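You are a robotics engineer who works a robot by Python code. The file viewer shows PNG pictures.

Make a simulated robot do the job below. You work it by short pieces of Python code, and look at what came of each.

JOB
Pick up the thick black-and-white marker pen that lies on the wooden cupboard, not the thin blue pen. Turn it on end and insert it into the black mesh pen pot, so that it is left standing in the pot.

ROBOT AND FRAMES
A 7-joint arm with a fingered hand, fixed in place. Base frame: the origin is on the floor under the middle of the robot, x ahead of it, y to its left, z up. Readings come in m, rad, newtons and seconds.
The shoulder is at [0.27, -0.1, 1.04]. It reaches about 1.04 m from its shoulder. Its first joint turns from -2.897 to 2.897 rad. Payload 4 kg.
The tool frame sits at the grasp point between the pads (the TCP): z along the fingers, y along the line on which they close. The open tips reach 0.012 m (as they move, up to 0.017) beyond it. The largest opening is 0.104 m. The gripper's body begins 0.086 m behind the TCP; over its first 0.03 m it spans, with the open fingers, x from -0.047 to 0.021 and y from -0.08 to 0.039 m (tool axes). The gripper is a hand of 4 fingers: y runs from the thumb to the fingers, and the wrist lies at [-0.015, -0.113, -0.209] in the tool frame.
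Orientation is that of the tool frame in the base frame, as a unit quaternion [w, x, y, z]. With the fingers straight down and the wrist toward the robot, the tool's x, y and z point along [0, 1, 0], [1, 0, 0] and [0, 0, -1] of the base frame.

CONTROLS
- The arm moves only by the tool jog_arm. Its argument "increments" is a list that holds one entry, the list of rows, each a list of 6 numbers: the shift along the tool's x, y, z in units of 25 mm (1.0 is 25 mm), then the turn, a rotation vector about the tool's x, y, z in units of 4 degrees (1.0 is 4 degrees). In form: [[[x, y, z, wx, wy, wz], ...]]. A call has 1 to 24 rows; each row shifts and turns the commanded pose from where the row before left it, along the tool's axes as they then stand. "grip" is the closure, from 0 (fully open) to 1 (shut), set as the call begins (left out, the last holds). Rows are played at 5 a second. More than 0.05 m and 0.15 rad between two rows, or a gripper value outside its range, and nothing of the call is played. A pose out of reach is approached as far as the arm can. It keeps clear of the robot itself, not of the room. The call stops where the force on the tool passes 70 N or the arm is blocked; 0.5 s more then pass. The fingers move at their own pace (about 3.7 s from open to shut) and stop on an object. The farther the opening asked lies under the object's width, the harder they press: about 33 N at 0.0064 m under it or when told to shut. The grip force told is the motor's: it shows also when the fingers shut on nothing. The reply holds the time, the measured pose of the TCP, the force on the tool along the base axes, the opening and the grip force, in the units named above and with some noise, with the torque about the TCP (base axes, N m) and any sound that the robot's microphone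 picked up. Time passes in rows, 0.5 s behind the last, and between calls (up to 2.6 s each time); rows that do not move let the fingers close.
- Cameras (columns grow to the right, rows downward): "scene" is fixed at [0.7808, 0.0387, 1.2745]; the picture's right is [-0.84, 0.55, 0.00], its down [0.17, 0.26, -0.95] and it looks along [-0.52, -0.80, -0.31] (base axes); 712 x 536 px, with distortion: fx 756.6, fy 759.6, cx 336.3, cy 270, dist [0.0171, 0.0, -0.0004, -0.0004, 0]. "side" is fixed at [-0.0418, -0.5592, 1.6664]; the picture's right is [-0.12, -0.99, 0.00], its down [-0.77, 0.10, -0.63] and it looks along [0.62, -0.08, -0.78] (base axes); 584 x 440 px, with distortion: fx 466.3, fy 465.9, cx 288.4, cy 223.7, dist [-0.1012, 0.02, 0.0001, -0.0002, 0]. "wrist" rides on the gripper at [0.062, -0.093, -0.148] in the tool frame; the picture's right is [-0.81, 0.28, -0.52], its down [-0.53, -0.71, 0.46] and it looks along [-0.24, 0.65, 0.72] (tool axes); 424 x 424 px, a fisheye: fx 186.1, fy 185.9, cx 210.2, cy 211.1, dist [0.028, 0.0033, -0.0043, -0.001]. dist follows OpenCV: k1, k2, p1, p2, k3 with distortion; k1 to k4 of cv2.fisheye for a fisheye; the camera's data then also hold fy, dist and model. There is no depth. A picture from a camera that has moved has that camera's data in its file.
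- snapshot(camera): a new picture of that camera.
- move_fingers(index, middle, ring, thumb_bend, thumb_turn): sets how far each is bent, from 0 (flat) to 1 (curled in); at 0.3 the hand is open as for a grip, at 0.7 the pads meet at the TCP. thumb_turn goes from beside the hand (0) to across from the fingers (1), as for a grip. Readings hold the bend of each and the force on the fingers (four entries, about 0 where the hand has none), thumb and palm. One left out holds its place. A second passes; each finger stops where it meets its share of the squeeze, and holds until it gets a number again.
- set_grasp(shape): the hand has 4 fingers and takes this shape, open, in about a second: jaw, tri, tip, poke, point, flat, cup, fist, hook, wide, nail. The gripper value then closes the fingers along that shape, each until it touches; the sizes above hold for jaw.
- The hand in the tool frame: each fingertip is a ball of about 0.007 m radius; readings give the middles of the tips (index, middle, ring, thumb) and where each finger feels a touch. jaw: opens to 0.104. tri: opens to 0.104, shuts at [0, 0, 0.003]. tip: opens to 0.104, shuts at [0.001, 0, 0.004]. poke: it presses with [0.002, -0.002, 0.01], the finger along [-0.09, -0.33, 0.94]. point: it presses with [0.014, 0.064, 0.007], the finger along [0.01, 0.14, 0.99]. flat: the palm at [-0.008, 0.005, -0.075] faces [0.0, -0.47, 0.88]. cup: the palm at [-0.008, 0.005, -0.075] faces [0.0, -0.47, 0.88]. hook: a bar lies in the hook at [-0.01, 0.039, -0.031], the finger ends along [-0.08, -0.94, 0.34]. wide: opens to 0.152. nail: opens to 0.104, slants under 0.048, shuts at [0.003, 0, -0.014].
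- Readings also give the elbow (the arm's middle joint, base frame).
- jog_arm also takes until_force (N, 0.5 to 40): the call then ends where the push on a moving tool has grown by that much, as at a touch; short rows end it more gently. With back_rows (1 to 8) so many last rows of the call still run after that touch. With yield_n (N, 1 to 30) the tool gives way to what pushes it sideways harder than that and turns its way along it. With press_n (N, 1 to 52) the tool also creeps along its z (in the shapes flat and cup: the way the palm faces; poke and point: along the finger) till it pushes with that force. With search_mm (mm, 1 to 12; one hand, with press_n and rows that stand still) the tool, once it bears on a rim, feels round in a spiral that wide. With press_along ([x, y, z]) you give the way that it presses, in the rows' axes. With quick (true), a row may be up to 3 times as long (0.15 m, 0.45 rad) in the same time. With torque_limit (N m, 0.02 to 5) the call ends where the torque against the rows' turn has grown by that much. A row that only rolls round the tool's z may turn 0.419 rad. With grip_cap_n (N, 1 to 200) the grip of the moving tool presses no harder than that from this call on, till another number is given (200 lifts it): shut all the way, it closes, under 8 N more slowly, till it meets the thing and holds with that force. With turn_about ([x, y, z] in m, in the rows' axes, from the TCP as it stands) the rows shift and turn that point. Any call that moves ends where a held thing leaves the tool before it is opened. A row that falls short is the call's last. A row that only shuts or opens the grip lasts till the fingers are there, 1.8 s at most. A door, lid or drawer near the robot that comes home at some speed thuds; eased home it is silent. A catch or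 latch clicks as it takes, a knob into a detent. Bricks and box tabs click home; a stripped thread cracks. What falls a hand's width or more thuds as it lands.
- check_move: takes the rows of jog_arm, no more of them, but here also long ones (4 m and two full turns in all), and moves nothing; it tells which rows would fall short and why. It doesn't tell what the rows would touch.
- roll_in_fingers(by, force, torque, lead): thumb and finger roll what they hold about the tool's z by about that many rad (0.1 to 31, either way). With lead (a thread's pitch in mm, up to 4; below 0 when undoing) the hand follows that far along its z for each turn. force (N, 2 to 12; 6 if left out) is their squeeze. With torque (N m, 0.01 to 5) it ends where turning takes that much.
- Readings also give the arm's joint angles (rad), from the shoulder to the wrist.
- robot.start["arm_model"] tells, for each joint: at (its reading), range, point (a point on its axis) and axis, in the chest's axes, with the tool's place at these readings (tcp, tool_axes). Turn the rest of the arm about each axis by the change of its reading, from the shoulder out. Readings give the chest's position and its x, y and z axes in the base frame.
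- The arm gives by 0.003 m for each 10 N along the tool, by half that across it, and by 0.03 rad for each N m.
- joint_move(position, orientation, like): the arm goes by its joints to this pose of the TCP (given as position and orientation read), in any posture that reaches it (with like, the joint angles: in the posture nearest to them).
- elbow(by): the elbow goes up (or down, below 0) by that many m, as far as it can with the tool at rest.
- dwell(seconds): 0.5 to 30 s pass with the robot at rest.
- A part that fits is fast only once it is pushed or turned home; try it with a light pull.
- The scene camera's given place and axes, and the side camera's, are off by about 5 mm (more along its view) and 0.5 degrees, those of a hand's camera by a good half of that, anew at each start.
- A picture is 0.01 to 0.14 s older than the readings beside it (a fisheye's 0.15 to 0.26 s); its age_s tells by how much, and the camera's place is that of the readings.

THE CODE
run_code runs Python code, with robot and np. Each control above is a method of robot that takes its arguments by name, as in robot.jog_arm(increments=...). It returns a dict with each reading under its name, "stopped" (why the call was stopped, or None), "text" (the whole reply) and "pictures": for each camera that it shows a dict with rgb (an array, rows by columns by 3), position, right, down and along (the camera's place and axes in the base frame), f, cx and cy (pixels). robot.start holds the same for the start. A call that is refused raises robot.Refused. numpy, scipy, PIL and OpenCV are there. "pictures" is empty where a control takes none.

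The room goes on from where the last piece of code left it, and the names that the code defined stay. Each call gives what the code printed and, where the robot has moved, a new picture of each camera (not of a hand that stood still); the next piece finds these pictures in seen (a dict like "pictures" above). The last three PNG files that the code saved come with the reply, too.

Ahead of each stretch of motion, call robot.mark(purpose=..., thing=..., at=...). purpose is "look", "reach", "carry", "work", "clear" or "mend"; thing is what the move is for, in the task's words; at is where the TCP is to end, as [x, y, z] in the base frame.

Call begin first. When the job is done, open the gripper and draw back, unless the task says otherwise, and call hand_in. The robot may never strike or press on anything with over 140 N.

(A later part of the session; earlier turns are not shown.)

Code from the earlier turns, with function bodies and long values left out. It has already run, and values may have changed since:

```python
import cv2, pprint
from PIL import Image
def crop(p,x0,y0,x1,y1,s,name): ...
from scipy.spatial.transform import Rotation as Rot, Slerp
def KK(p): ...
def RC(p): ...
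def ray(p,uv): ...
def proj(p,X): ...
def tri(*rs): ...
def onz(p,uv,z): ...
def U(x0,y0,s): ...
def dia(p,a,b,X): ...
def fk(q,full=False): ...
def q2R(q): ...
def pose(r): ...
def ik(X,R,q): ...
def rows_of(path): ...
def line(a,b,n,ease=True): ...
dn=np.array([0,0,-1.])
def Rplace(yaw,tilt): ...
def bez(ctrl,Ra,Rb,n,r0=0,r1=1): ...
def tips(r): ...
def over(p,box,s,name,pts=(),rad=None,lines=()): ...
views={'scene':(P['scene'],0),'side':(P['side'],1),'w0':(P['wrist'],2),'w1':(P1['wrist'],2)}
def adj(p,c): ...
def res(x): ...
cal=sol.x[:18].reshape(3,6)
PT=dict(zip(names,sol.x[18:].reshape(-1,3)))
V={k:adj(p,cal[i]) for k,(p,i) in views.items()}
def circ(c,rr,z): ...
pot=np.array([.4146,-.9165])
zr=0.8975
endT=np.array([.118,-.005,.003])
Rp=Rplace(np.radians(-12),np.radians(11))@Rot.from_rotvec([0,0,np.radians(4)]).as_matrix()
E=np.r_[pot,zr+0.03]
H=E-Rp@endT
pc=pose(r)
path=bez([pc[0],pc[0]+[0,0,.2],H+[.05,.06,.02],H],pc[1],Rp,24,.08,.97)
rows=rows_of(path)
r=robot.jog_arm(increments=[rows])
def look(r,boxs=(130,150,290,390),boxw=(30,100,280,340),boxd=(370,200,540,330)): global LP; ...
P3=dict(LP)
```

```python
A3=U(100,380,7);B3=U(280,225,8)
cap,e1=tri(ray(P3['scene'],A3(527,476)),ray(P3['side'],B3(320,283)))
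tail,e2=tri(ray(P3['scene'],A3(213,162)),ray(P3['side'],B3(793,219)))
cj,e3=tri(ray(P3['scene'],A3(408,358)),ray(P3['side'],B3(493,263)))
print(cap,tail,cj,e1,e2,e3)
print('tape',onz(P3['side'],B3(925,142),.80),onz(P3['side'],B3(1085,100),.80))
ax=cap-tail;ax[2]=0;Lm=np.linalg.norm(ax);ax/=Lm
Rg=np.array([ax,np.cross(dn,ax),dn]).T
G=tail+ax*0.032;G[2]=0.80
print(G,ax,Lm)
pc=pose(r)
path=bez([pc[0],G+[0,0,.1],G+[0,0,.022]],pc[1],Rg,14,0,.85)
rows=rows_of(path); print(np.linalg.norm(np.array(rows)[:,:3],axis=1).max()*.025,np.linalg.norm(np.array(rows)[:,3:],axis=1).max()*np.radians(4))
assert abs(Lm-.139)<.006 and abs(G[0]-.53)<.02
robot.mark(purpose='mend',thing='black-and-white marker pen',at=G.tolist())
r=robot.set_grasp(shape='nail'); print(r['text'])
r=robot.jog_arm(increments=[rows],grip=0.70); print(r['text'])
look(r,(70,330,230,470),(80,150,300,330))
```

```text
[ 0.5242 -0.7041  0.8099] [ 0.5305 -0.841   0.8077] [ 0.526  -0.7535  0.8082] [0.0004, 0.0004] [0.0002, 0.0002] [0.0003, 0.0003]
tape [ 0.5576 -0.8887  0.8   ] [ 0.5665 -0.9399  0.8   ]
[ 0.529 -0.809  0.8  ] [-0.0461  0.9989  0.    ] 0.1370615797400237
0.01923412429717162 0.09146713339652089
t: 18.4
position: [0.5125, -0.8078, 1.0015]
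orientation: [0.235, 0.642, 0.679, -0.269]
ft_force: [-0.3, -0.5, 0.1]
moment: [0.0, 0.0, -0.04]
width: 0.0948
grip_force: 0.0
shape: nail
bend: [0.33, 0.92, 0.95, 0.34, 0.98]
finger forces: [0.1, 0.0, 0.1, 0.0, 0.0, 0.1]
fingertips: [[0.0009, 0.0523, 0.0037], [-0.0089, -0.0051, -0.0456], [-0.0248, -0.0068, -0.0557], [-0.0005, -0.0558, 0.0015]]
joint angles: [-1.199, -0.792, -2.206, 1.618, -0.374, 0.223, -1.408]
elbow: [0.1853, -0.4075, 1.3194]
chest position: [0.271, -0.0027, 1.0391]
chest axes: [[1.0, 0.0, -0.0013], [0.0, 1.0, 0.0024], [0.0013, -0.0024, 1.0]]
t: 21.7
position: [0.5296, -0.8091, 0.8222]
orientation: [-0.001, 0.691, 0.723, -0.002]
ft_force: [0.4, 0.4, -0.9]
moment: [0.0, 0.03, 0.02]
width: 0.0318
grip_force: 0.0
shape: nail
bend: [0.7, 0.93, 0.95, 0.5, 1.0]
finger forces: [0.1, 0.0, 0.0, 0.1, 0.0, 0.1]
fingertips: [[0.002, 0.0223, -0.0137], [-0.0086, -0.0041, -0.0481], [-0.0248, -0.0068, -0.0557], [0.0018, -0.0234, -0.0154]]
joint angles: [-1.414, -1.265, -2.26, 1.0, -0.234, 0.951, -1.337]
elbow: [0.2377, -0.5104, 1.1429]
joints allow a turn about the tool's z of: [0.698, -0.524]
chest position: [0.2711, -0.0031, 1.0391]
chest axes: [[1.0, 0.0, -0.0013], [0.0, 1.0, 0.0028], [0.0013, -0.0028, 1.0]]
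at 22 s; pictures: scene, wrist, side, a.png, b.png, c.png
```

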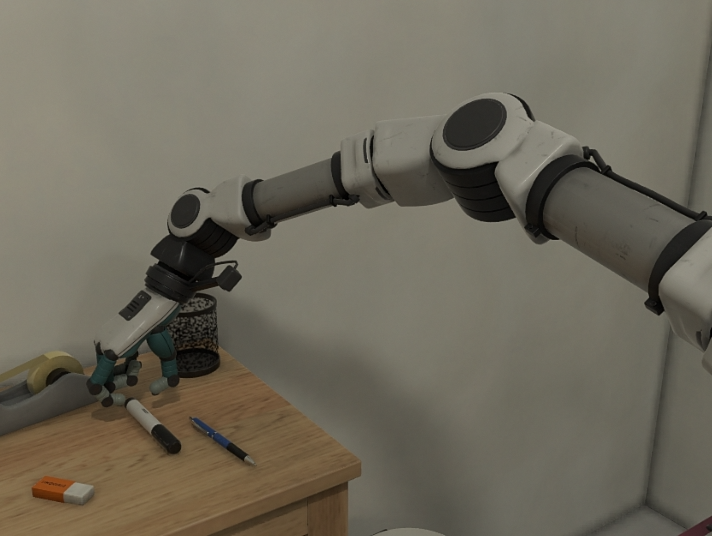

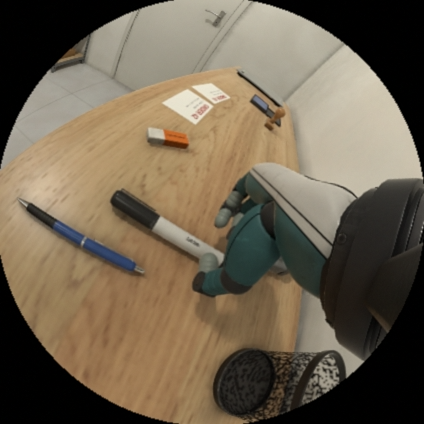

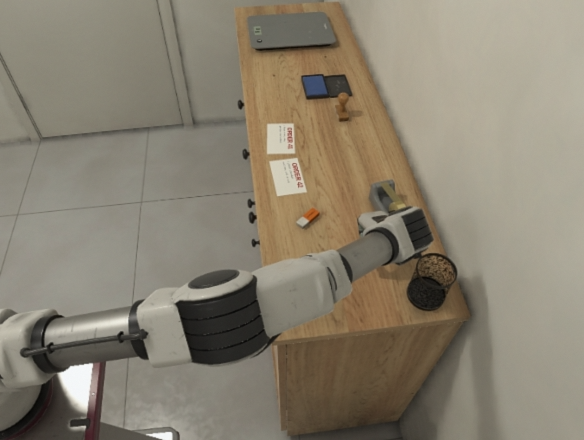

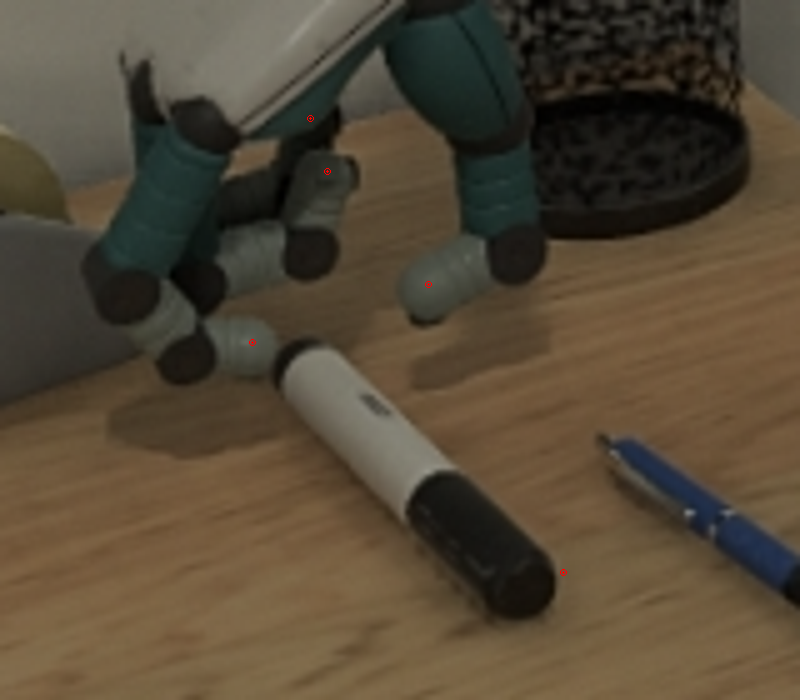

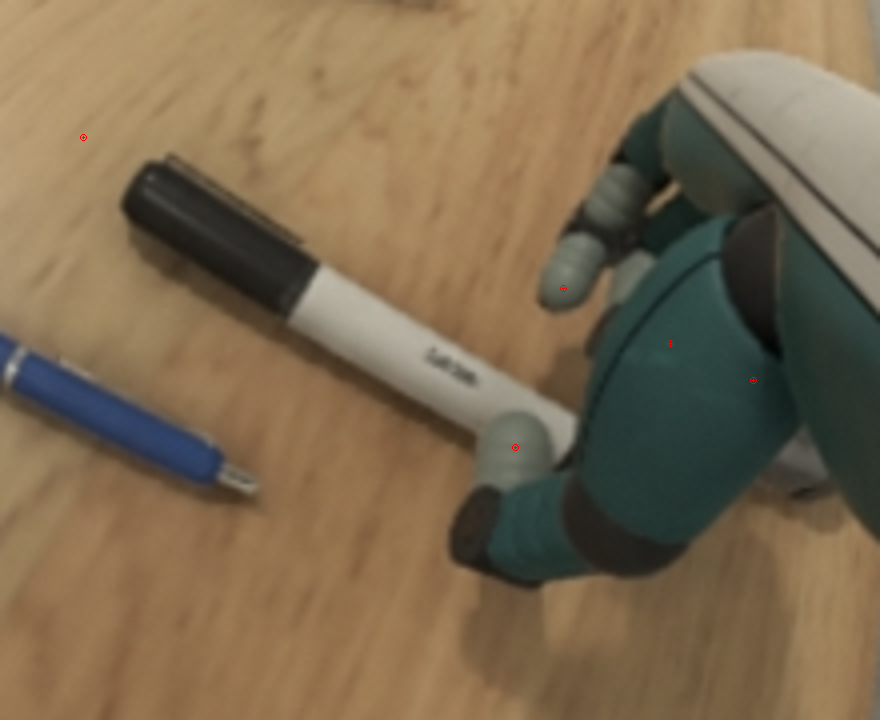

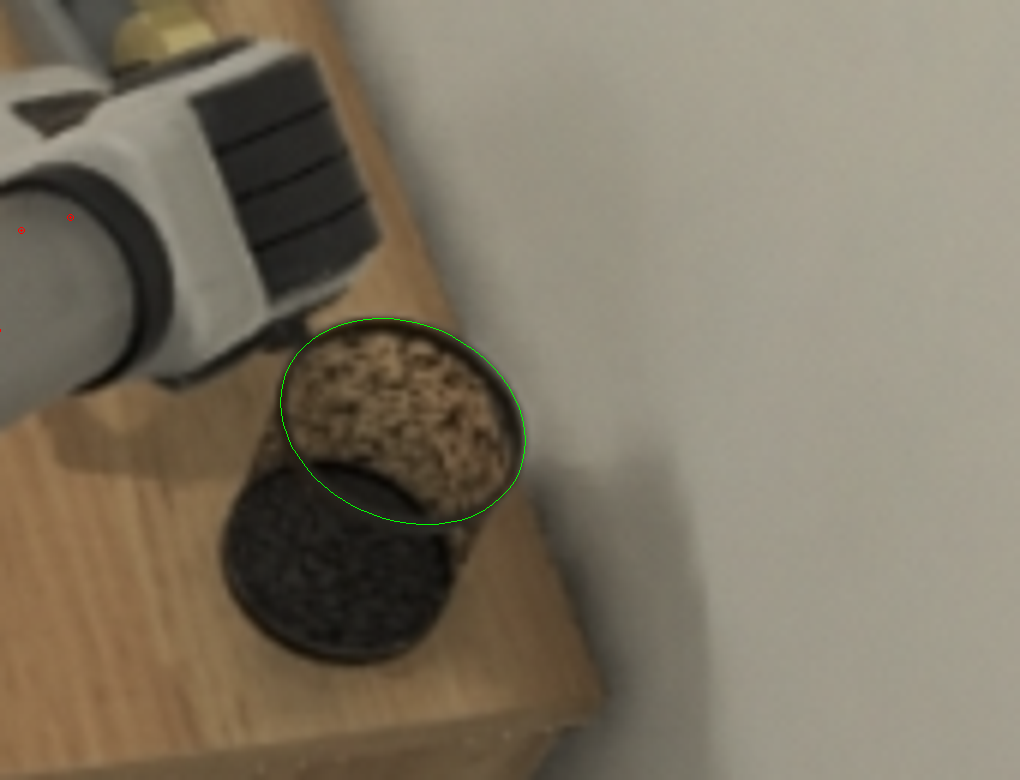

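```python
p,R=pose(r)
def T(*v): return p+R@np.array(v)
def ring(x,y,z,rr): return [T(x,y+rr*np.cos(t),z+rr*np.sin(t)) for t in np.linspace(0,6.29,30)]
over(LP['scene'],(80,335,190,425),11,'a.png',list(tips(r)),[.007]*4,lines=[ring(.002,0,-.0145,.008),ring(-.009,0,-.0145,.008)])
def onx(pic,uv,x):
    o,d=ray(pic,uv);o=R.T@(o-p);d=R.T@d;return o+d*(x-o[0])/d[0]
Z=U(70,330,5)
for n,uv,x in (('mid DIP',Z(311,253),-.002),('mid PIP',Z(198,287),-.002),('idx DIP',Z(185,360),.009),('idx PIP',Z(128,297),.012),('th IP',Z(519,256),.011)): print(n,onx(LP['scene'],uv,x))
```

```text
mid DIP [-0.002   0.0042 -0.0308]
mid PIP [-0.002   0.0327 -0.0303]
idx DIP [ 0.009   0.0411 -0.0181]
idx PIP [ 0.012   0.0536 -0.04  ]
th IP [ 0.011  -0.0441 -0.0206]
at 22 s; pictures: a.png
```

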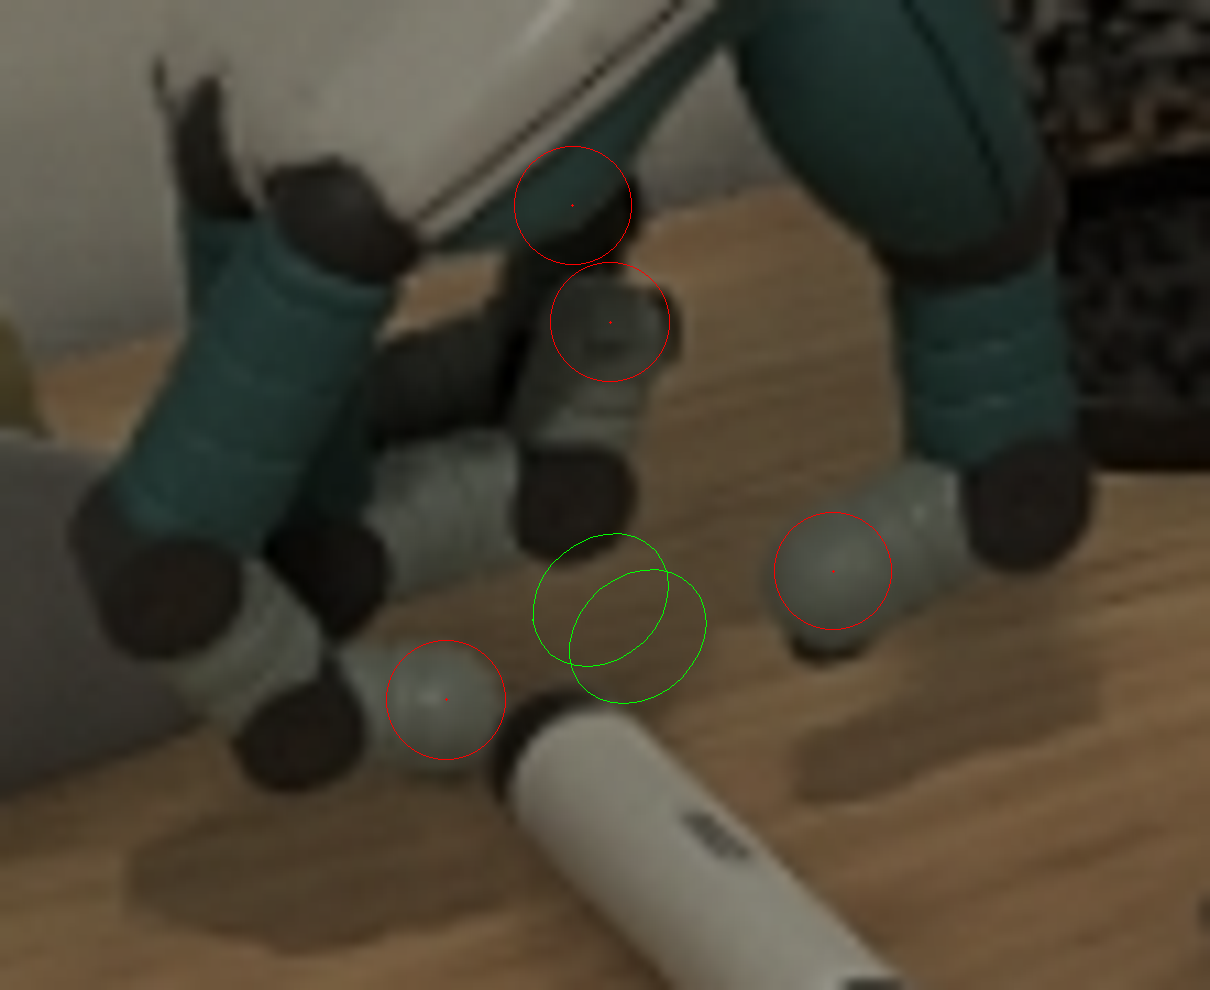

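```python
Wz=U(80,150,4)
print('axis by wrist cam',onz(LP['wrist'],Wz(304,292),.8088),onz(LP['wrist'],Wz(470,396),.8085))
pc=pose(r)
path=line(pc,(np.array([.5293,-.809,.7985]),Rg),5)
robot.mark(purpose='mend',thing='black-and-white marker pen',at=[.5293,-.809,.795])
r=robot.jog_arm(increments=[rows_of(path)],until_force=4); print(r['text'])
if not r['stopped']:
    r=robot.jog_arm(increments=[[[0]*6]*4],press_n=3); print(r['text'])
look(r,(70,330,230,470),(80,150,300,330))
```

```text
axis by wrist cam [ 0.526  -0.7547  0.8088] [ 0.5276 -0.804   0.8085]
t: 23.2
position: [0.5298, -0.8082, 0.7984]
orientation: [0.0, 0.69, 0.724, 0.001]
ft_force: [0.0, -0.2, -1.1]
moment: [0.0, 0.01, -0.02]
width: 0.0318
grip_force: 0.0
shape: nail
bend: [0.7, 0.93, 0.95, 0.5, 1.0]
finger forces: [0.0, 0.0, 0.0, 0.1, 0.0, 0.1]
fingertips: [[0.002, 0.0223, -0.0137], [-0.0086, -0.0041, -0.0481], [-0.0248, -0.0068, -0.0557], [0.0018, -0.0234, -0.0154]]
joint angles: [-1.412, -1.304, -2.258, 0.995, -0.244, 0.932, -1.353]
elbow: [0.234, -0.5156, 1.1239]
joints allow a turn about the tool's z of: [0.698, -0.524]
chest position: [0.2711, -0.0032, 1.039]
chest axes: [[1.0, 0.0, -0.0013], [0.0, 1.0, 0.0028], [0.0013, -0.0028, 1.0]]
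t: 24.4
position: [0.5283, -0.8106, 0.7947]
orientation: [0.0, 0.69, 0.724, 0.001]
ft_force: [-0.5, -0.8, 1.4]
mean force: [-0.14, -0.26, 0.03]
moment: [0.03, -0.01, 0.01]
width: 0.0319
grip_force: 0.0
shape: nail
bend: [0.7, 0.93, 0.95, 0.5, 1.0]
finger forces: [1.2, 0.1, 0.0, 0.0, 0.0, 0.0]
fingertips: [[0.002, 0.0223, -0.0137], [-0.0086, -0.0041, -0.0481], [-0.0248, -0.0068, -0.0557], [0.0018, -0.0234, -0.0154]]
touch: [[0.007, 0.0194, -0.0071], -, -, -]
joint angles: [-1.412, -1.311, -2.258, 0.993, -0.248, 0.927, -1.354]
elbow: [0.2377, -0.5157, 1.1255]
joints allow a turn about the tool's z of: [0.698, -0.524]
chest position: [0.271, -0.0031, 1.0391]
chest axes: [[1.0, 0.0, -0.0013], [0.0, 1.0, 0.0028], [0.0013, -0.0028, 1.0]]
at 24 s; pictures: scene, wrist, side, a.png, b.png, c.png
```

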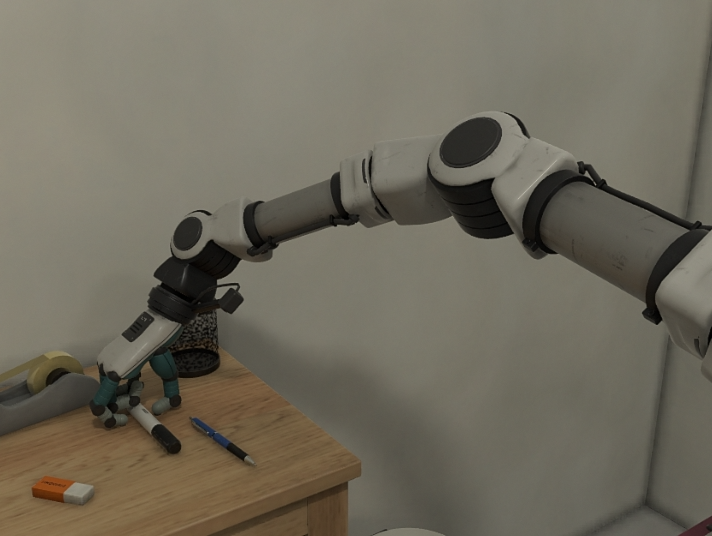

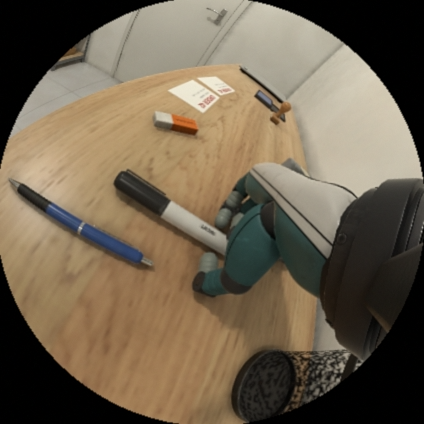

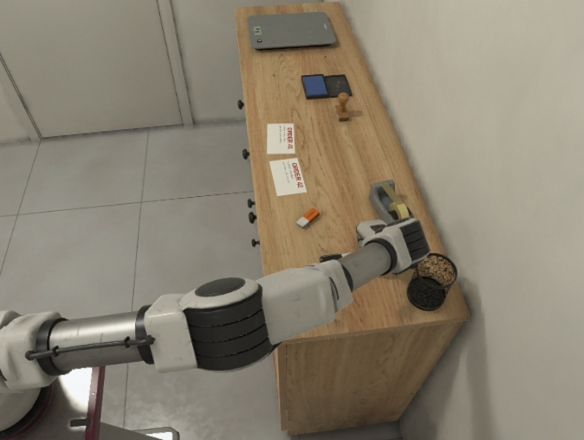

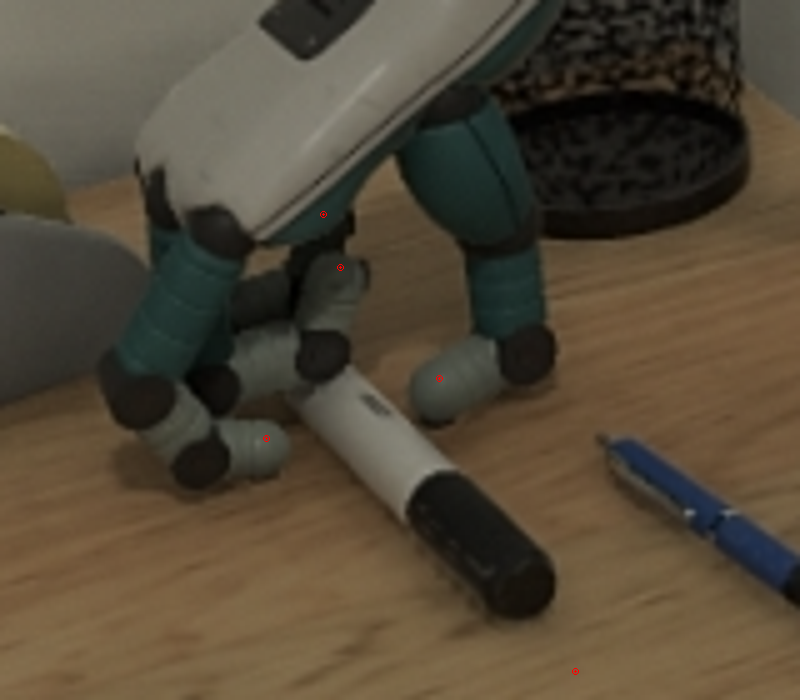

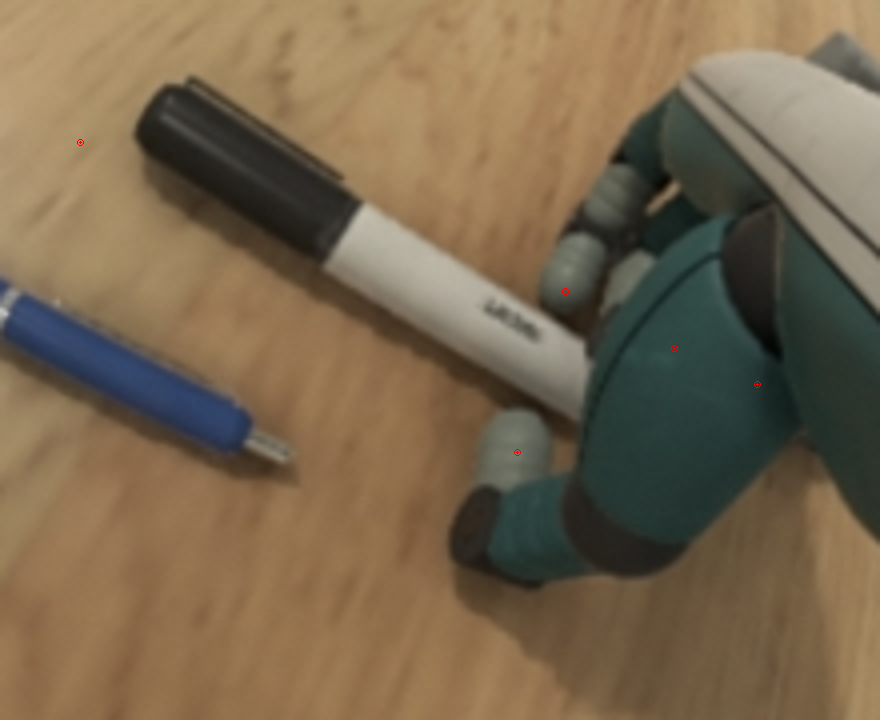

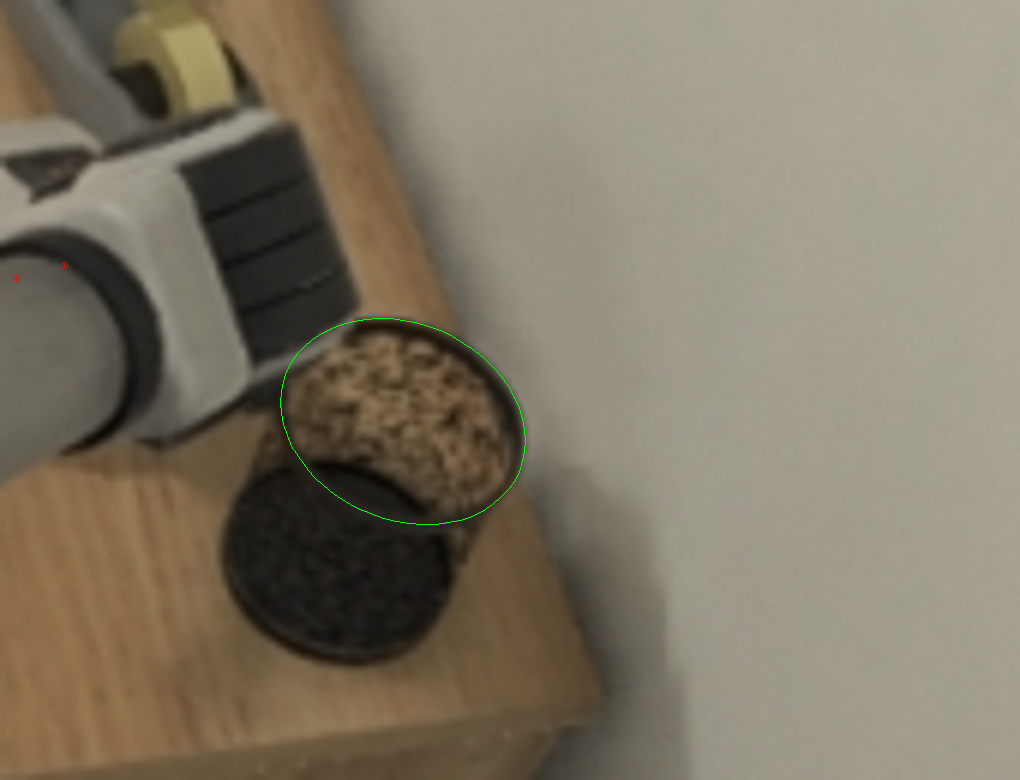

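```python
robot.mark(purpose='mend',thing='black-and-white marker pen',at=[.5293,-.809,.794])
r=robot.jog_arm(increments=[[[0]*6]*5],press_n=3,grip=1.0,grip_cap_n=5); print(r['text'])
endT=np.array([.106,0,-.015])
def show(r,boxs=(70,330,230,470),boxw=(80,150,300,330)):
    p,R=pose(r); e=p+R@endT
    global LP
    LP={k:adj(r['pictures'][k],cal[i]) for i,k in enumerate(['scene','side','wrist']) if k in r['pictures']}
    for k,b,s,n in (('scene',boxs,6,'a.png'),('wrist',boxw,5,'b.png')):
        if k in LP: over(LP[k],b,s,n,list(tips(r))+[e],lines=[circ(pot,.0405,zr)])
print(r['pictures'].keys()); show(r); rg=r
```

```text
t: 27.1
position: [0.5281, -0.8104, 0.7944]
orientation: [0.001, 0.691, 0.723, 0.002]
ft_force: [1.1, -1.3, 3.2]
mean force: [0.29, 0.05, 3.0]
moment: [-0.01, -0.02, -0.01]
width: 0.0121
grip_force: 5.1
shape: nail
bend: [0.74, 1.0, 1.0, 0.5, 1.0]
finger forces: [7.8, 0.0, 0.0, 0.1, 5.6, 0.0]
fingertips: [[0.0037, 0.0118, -0.0135], [-0.0089, -0.0028, -0.057], [-0.0251, -0.005, -0.0639], [0.0025, -0.0154, -0.015]]
touch: [[0.0042, 0.0095, -0.0121], -, -, [0.0025, -0.0091, -0.0149]]
joint angles: [-1.41, -1.312, -2.257, 0.995, -0.248, 0.925, -1.354]
elbow: [0.2349, -0.5167, 1.1237]
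joints allow a turn about the tool's z of: [0.698, -0.524]
chest position: [0.271, -0.003, 1.0391]
chest axes: [[1.0, 0.0, -0.0013], [0.0, 1.0, 0.0027], [0.0013, -0.0027, 1.0]]
dict_keys([])
at 27 s; pictures: scene, wrist, side
```

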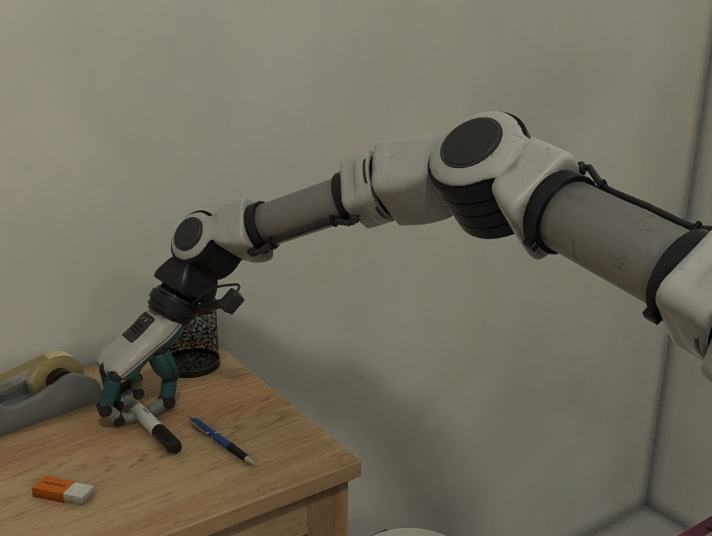

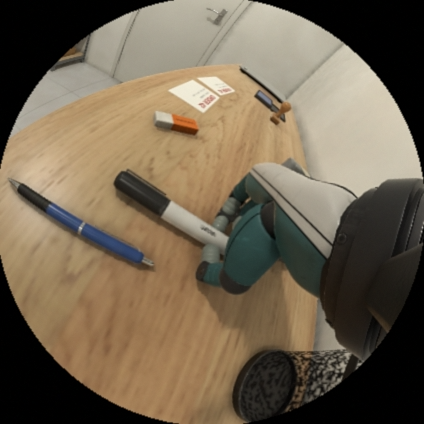

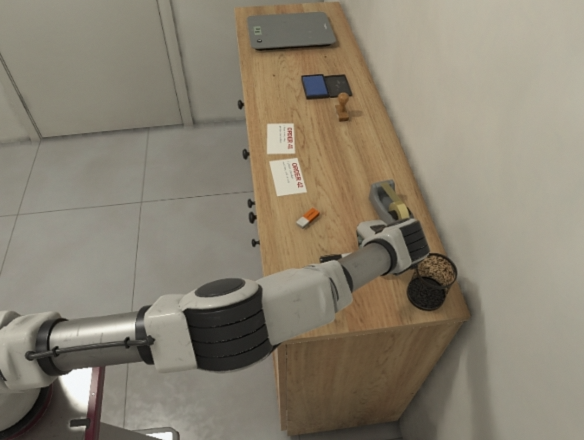

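```python
Pg=dict(seen)
pg=pose(r)
piv=cap-ax*.009; piv[2]=.81
yax=Rg[:,1]
def pivpose(th):
    Q=Rot.from_rotvec(-yax*th).as_matrix()
    up=.004*np.sin(2*min(th,np.pi/4))
    return (piv+[0,0,up]+Q@(pg[0]-piv),Q@pg[1])
print(pivpose(np.radians(22)),pivpose(np.radians(75)))
ths=np.radians([0,1.5,5,9.5,14,18.5,22])
path=[pivpose(t) for t in ths]
assert path[-1][0][2]>pg[0][2]+.02
robot.mark(purpose='carry',thing='black-and-white marker pen',at=path[-1][0].tolist())
r=robot.jog_arm(increments=[rows_of(path)]); print(r['text'])
```

```text
(array([ 0.528 , -0.8092,  0.8348]), array([[-0.0419,  0.9989,  0.0215],
       [ 0.9267,  0.0469, -0.3728],
       [-0.3734,  0.0043, -0.9277]])) (array([ 0.5255, -0.7533,  0.904 ]), array([[-0.0111,  0.9987,  0.0488],
       [ 0.2599,  0.05  , -0.9644],
       [-0.9656,  0.0019, -0.2601]]))
t: 28.7
position: [0.5299, -0.8068, 0.8317]
orientation: [0.138, 0.678, 0.711, -0.128]
ft_force: [-0.3, 0.0, -0.5]
moment: [0.0, 0.02, 0.02]
width: 0.0112
grip_force: 5.7
shape: nail
bend: [0.74, 1.0, 1.0, 0.5, 1.0]
finger forces: [4.7, 0.1, 0.0, 0.0, 4.7, 0.0]
fingertips: [[0.0025, 0.0125, -0.0133], [-0.0089, -0.0028, -0.057], [-0.0251, -0.005, -0.0639], [0.0025, -0.0154, -0.015]]
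touch: [[0.0028, 0.0084, -0.0143], -, -, [0.003, -0.0084, -0.0152]]
joint angles: [-1.281, -1.14, -2.227, 1.407, -0.363, 0.431, -1.407]
elbow: [0.188, -0.4856, 1.1961]
joints allow a turn about the tool's z of: [6.283, -2.094]
chest position: [0.271, -0.003, 1.0391]
chest axes: [[1.0, 0.0, -0.0013], [0.0, 1.0, 0.0027], [0.0013, -0.0027, 1.0]]
at 29 s; pictures: scene, wrist, side
```

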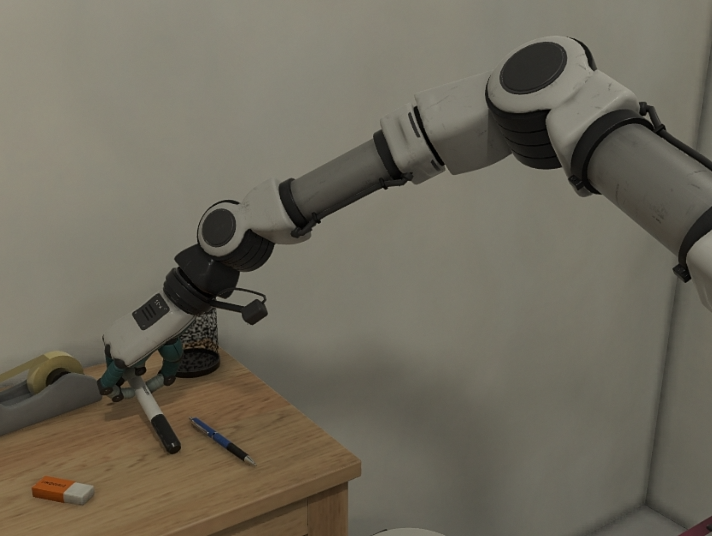

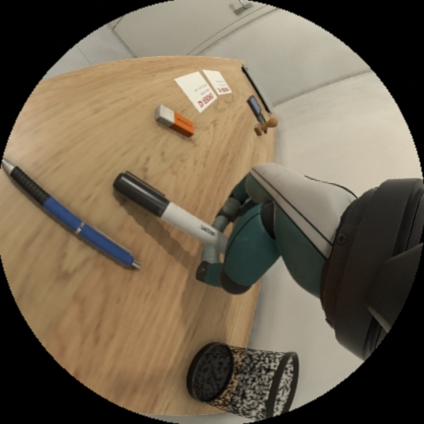

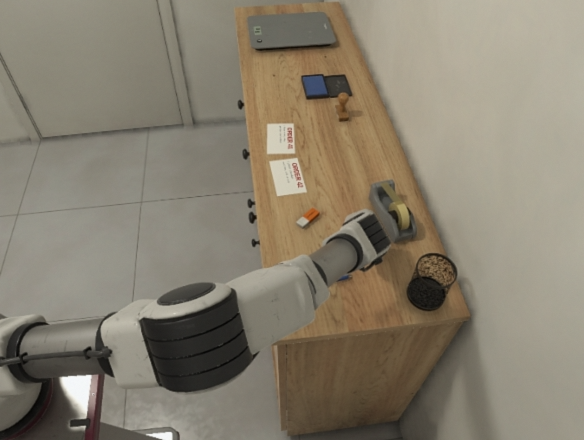

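```python
Ph=dict(seen); rh=r
def cmpw(ps,name,box=(100,160,260,300),s=5):
    x0,y0,x1,y1=box
    Image.fromarray(np.hstack([cv2.resize(p['wrist']['rgb'][y0:y1,x0:x1],None,fx=s,fy=s,interpolation=cv2.INTER_CUBIC) for p in ps])).save(name)
cmpw([Pg,Ph],'a.png')
def shift(a,b,c,h=7):
    ga,gb=[cv2.cvtColor(p['wrist']['rgb'],cv2.COLOR_RGB2GRAY) for p in (a,b)]
    up=lambda g,h:cv2.resize(g[c[1]-h:c[1]+h+1,c[0]-h:c[0]+h+1].astype(np.float32),None,fx=10,fy=10,interpolation=cv2.INTER_CUBIC)
    m=cv2.matchTemplate(up(gb,h+6),up(ga,h),cv2.TM_CCOEFF_NORMED);_,v,_,l=cv2.minMaxLoc(m);return np.array(l)/10-6,round(v,2)
for n,c in (('label',(207,229)),('join',(166,209)),('end',(122,178)),('thumb',(207,268))):print(n,shift(Pg,Ph,c))
crop(Ph['scene'],80,330,220,470,7,'b.png')
```

```text
label (array([-0.1,  0.1]), 0.94)
join (array([-0.3,  0.5]), 0.99)
end (array([ 1. , -1.1]), 0.75)
thumb (array([0.1, 0. ]), 0.89)
at 29 s; pictures: a.png, b.png
```

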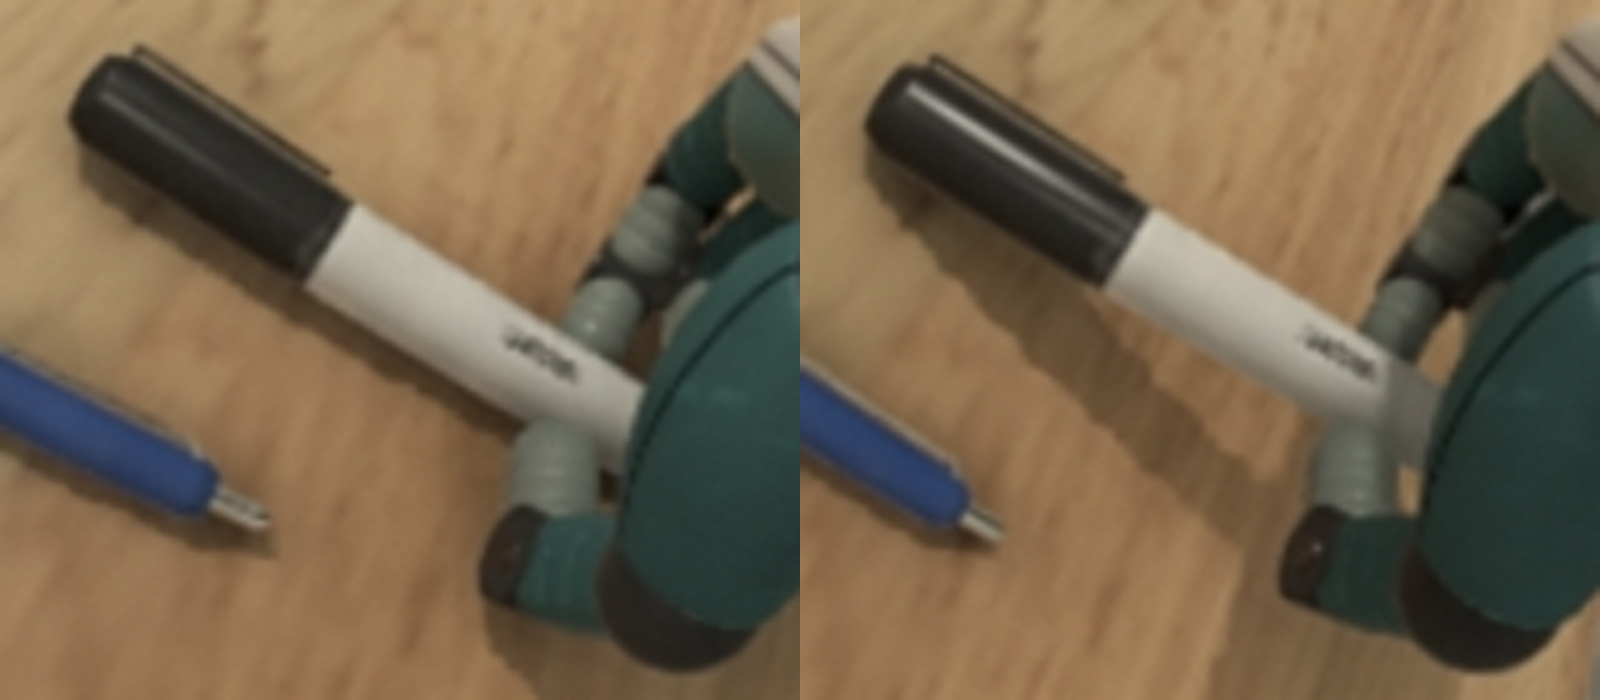

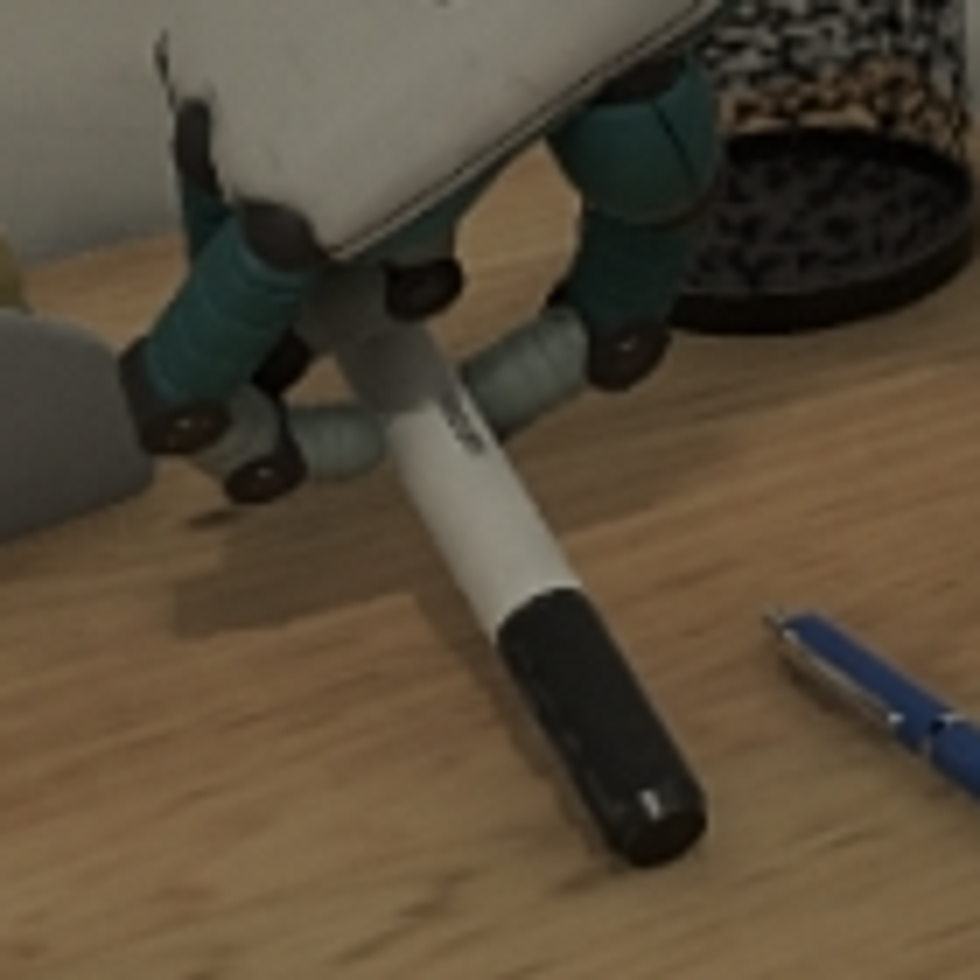

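```python
s=np.linspace(0,1,12); s=.35*s+.65*s*s*(3-2*s)
path=[pivpose(t) for t in np.radians(22+60*s)]
rows=rows_of(path); print(np.linalg.norm(np.array(rows)[:,3:],axis=1).max()*np.radians(4))
c=robot.check_move(increments=[rows])['text']; print(c)
if c.startswith('every row'):
    robot.mark(purpose='carry',thing='black-and-white marker pen',at=path[-1][0].tolist())
    r=robot.jog_arm(increments=[rows]); print(r['text']); print(path[-1]); cmd=path[-1]
```

```text
0.12588400314910256
every row is in reach
fingertips at the last pose, as now bent (base frame): [[0.537, -0.727, 0.904], [0.52, -0.686, 0.922], [0.517, -0.681, 0.939], [0.51, -0.726, 0.904]]
t: 31.3
position: [0.5263, -0.74, 0.904]
orientation: [0.473, 0.521, 0.548, -0.452]
ft_force: [0.4, 0.5, 0.3]
moment: [0.02, 0.0, -0.01]
width: 0.0112
grip_force: 4.8
shape: nail
bend: [0.74, 1.0, 1.0, 0.5, 1.0]
finger forces: [4.6, 0.0, 0.0, 0.0, 4.6, 0.1]
fingertips: [[0.0025, 0.0125, -0.0133], [-0.0089, -0.0028, -0.057], [-0.0251, -0.005, -0.0639], [0.0025, -0.0154, -0.015]]
touch: [[0.0036, 0.0082, -0.0143], -, -, [0.0034, -0.0092, -0.0147]]
joint angles: [-1.15, -1.086, -2.246, 2.11, -0.414, -0.937, -2.115]
elbow: [0.1412, -0.4666, 1.2154]
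joints allow a turn about the tool's z of: [1.571, -0.873]
chest position: [0.271, -0.0026, 1.0391]
chest axes: [[1.0, 0.0001, -0.0012], [-0.0001, 1.0, 0.0023], [0.0012, -0.0023, 1.0]]
(array([ 0.5249, -0.7421,  0.9083]), array([[-0.0056,  0.9987,  0.0499],
       [ 0.1404,  0.0502, -0.9888],
       [-0.9901,  0.0015, -0.1405]]))
at 31 s; pictures: scene, wrist, side
```

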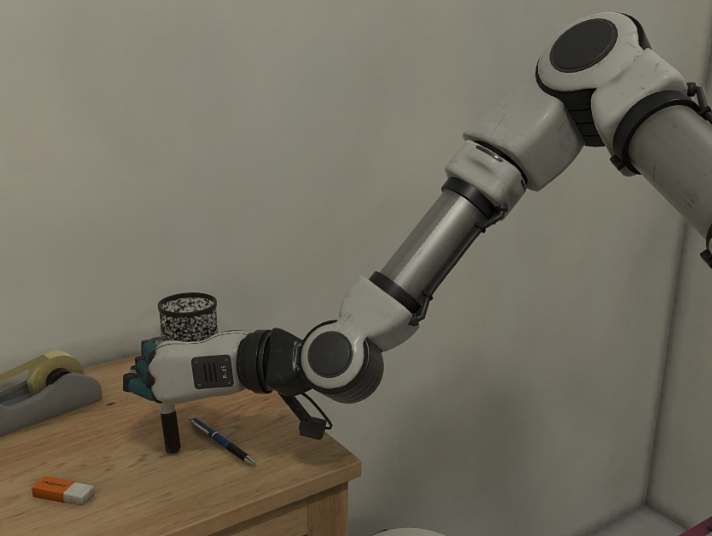

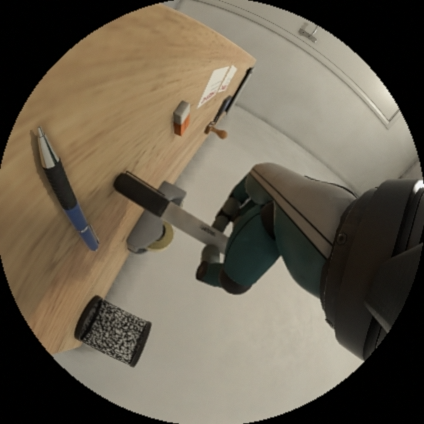

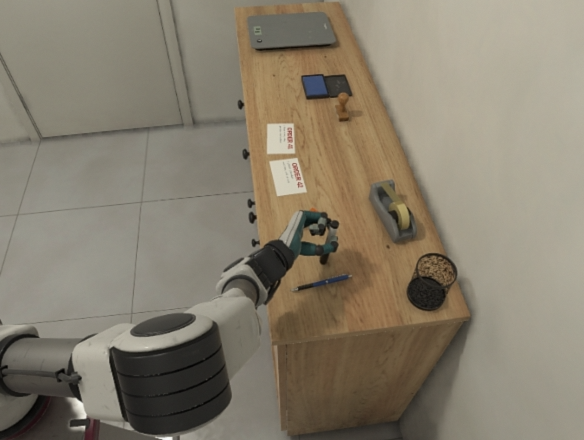

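```python
Pi=dict(seen)
endT=np.array([.107,-.001,-.014])
Rp=Rplace(np.radians(-5),np.radians(8))
E=np.r_[pot,zr+0.02]; H=E-Rp@endT
pc=pose(r)
path=bez([pc[0],pc[0]+[0,0,.14],H+[.04,.06,.025],H],pc[1],Rp,17,.1,.9)
rows=rows_of(path)
for p,R in path: 
    e=p+R@endT; print('end',e,round(np.linalg.norm(e[:2]-pot),3))
c=robot.check_move(increments=[rows])['text']; print(c)
if c.startswith('every row'):
    robot.mark(purpose='carry',thing='black-and-white marker pen',at=H.tolist())
    r=robot.jog_arm(increments=[rows]); print(r['text']); print(H)
```

```text
end [ 0.5236 -0.7109  0.8001] 0.233
end [ 0.5236 -0.7109  0.8032] 0.233
end [ 0.5234 -0.7112  0.812 ] 0.232
end [ 0.5227 -0.7126  0.8255] 0.231
end [ 0.5211 -0.7162  0.8429] 0.227
end [ 0.5178 -0.7234  0.8625] 0.219
end [ 0.5121 -0.7354  0.8821] 0.206
end [ 0.5038 -0.7522  0.8995] 0.187
end [ 0.4935 -0.7729  0.913 ] 0.164
end [ 0.482  -0.7956  0.9221] 0.138
end [ 0.47   -0.8188  0.9274] 0.112
end [ 0.4581 -0.8414  0.9295] 0.087
end [ 0.4468 -0.8622  0.9292] 0.063
end [ 0.4366 -0.8806  0.9272] 0.042
end [ 0.4278 -0.8957  0.9242] 0.025
end [ 0.4208 -0.907   0.921 ] 0.011
end [ 0.4162 -0.9141  0.9185] 0.003
end [ 0.4146 -0.9165  0.9175] 0.0
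every row is in reach
fingertips at the last pose, as now bent (base frame): [[0.426, -0.934, 1.022], [0.414, -0.891, 1.04], [0.413, -0.886, 1.057], [0.399, -0.93, 1.022]]
t: 35.0
position: [0.4116, -0.9467, 1.0229]
orientation: [0.446, 0.556, 0.51, -0.482]
ft_force: [-0.5, 0.4, -0.7]
moment: [0.0, 0.02, 0.01]
width: 0.0112
grip_force: 5.3
shape: nail
bend: [0.74, 1.0, 1.0, 0.5, 1.0]
finger forces: [5.4, 0.0, 0.0, 0.1, 5.3, 0.0]
fingertips: [[0.0025, 0.0125, -0.0133], [-0.0089, -0.0028, -0.057], [-0.0251, -0.005, -0.0639], [0.0025, -0.0154, -0.015]]
touch: [[0.0026, 0.0081, -0.014], -, -, [0.0028, -0.0093, -0.0146]]
joint angles: [-1.042, -1.098, -2.107, 1.536, -0.545, -0.387, -1.909]
elbow: [0.1024, -0.4497, 1.2138]
joints allow a turn about the tool's z of: [6.109, -0.698]
chest position: [0.2709, -0.0029, 1.0391]
chest axes: [[1.0, 0.0, -0.0011], [0.0, 1.0, 0.0026], [0.0011, -0.0026, 1.0]]
[ 0.4131 -0.9452  1.0215]
at 35 s; pictures: scene, wrist, side
```

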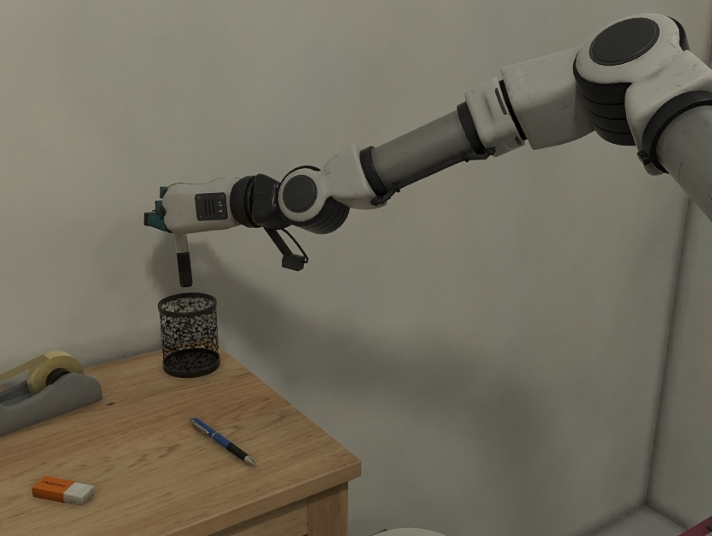

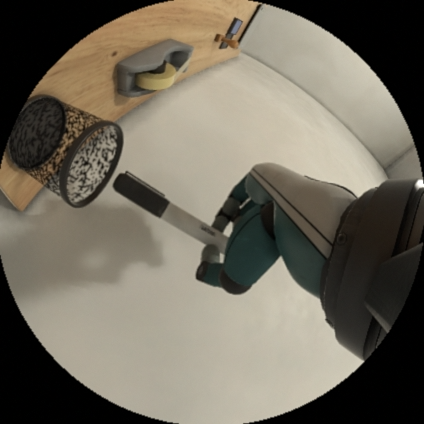

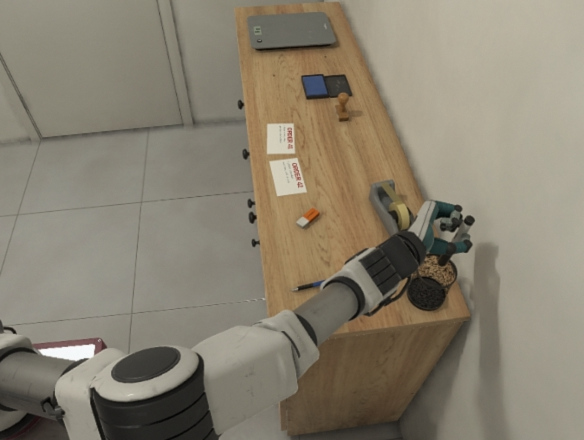

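```python
Pj={k:adj(seen[k],cal[i]) for i,k in enumerate(['scene','side','wrist'])}
p,R=pose(r); e=p+R@endT; print(e)
over(Pj['scene'],(130,165,320,330),7,'a.png',list(tips(r))+[e],lines=[circ(pot,.0405,zr),circ(pot,.0405,zr+.112)])
over(Pj['wrist'],(0,80,260,300),4,'b.png',list(tips(r))+[e],lines=[circ(pot,.0405,zr)])
over(Pj['side'],(390,190,500,320),8,'c.png',list(tips(r))+[e],lines=[circ(pot,.0405,zr),circ(pot,.0405,zr+.112)])
```

```text
[ 0.4134 -0.9181  0.9189]
at 35 s; pictures: a.png, b.png, c.png
```

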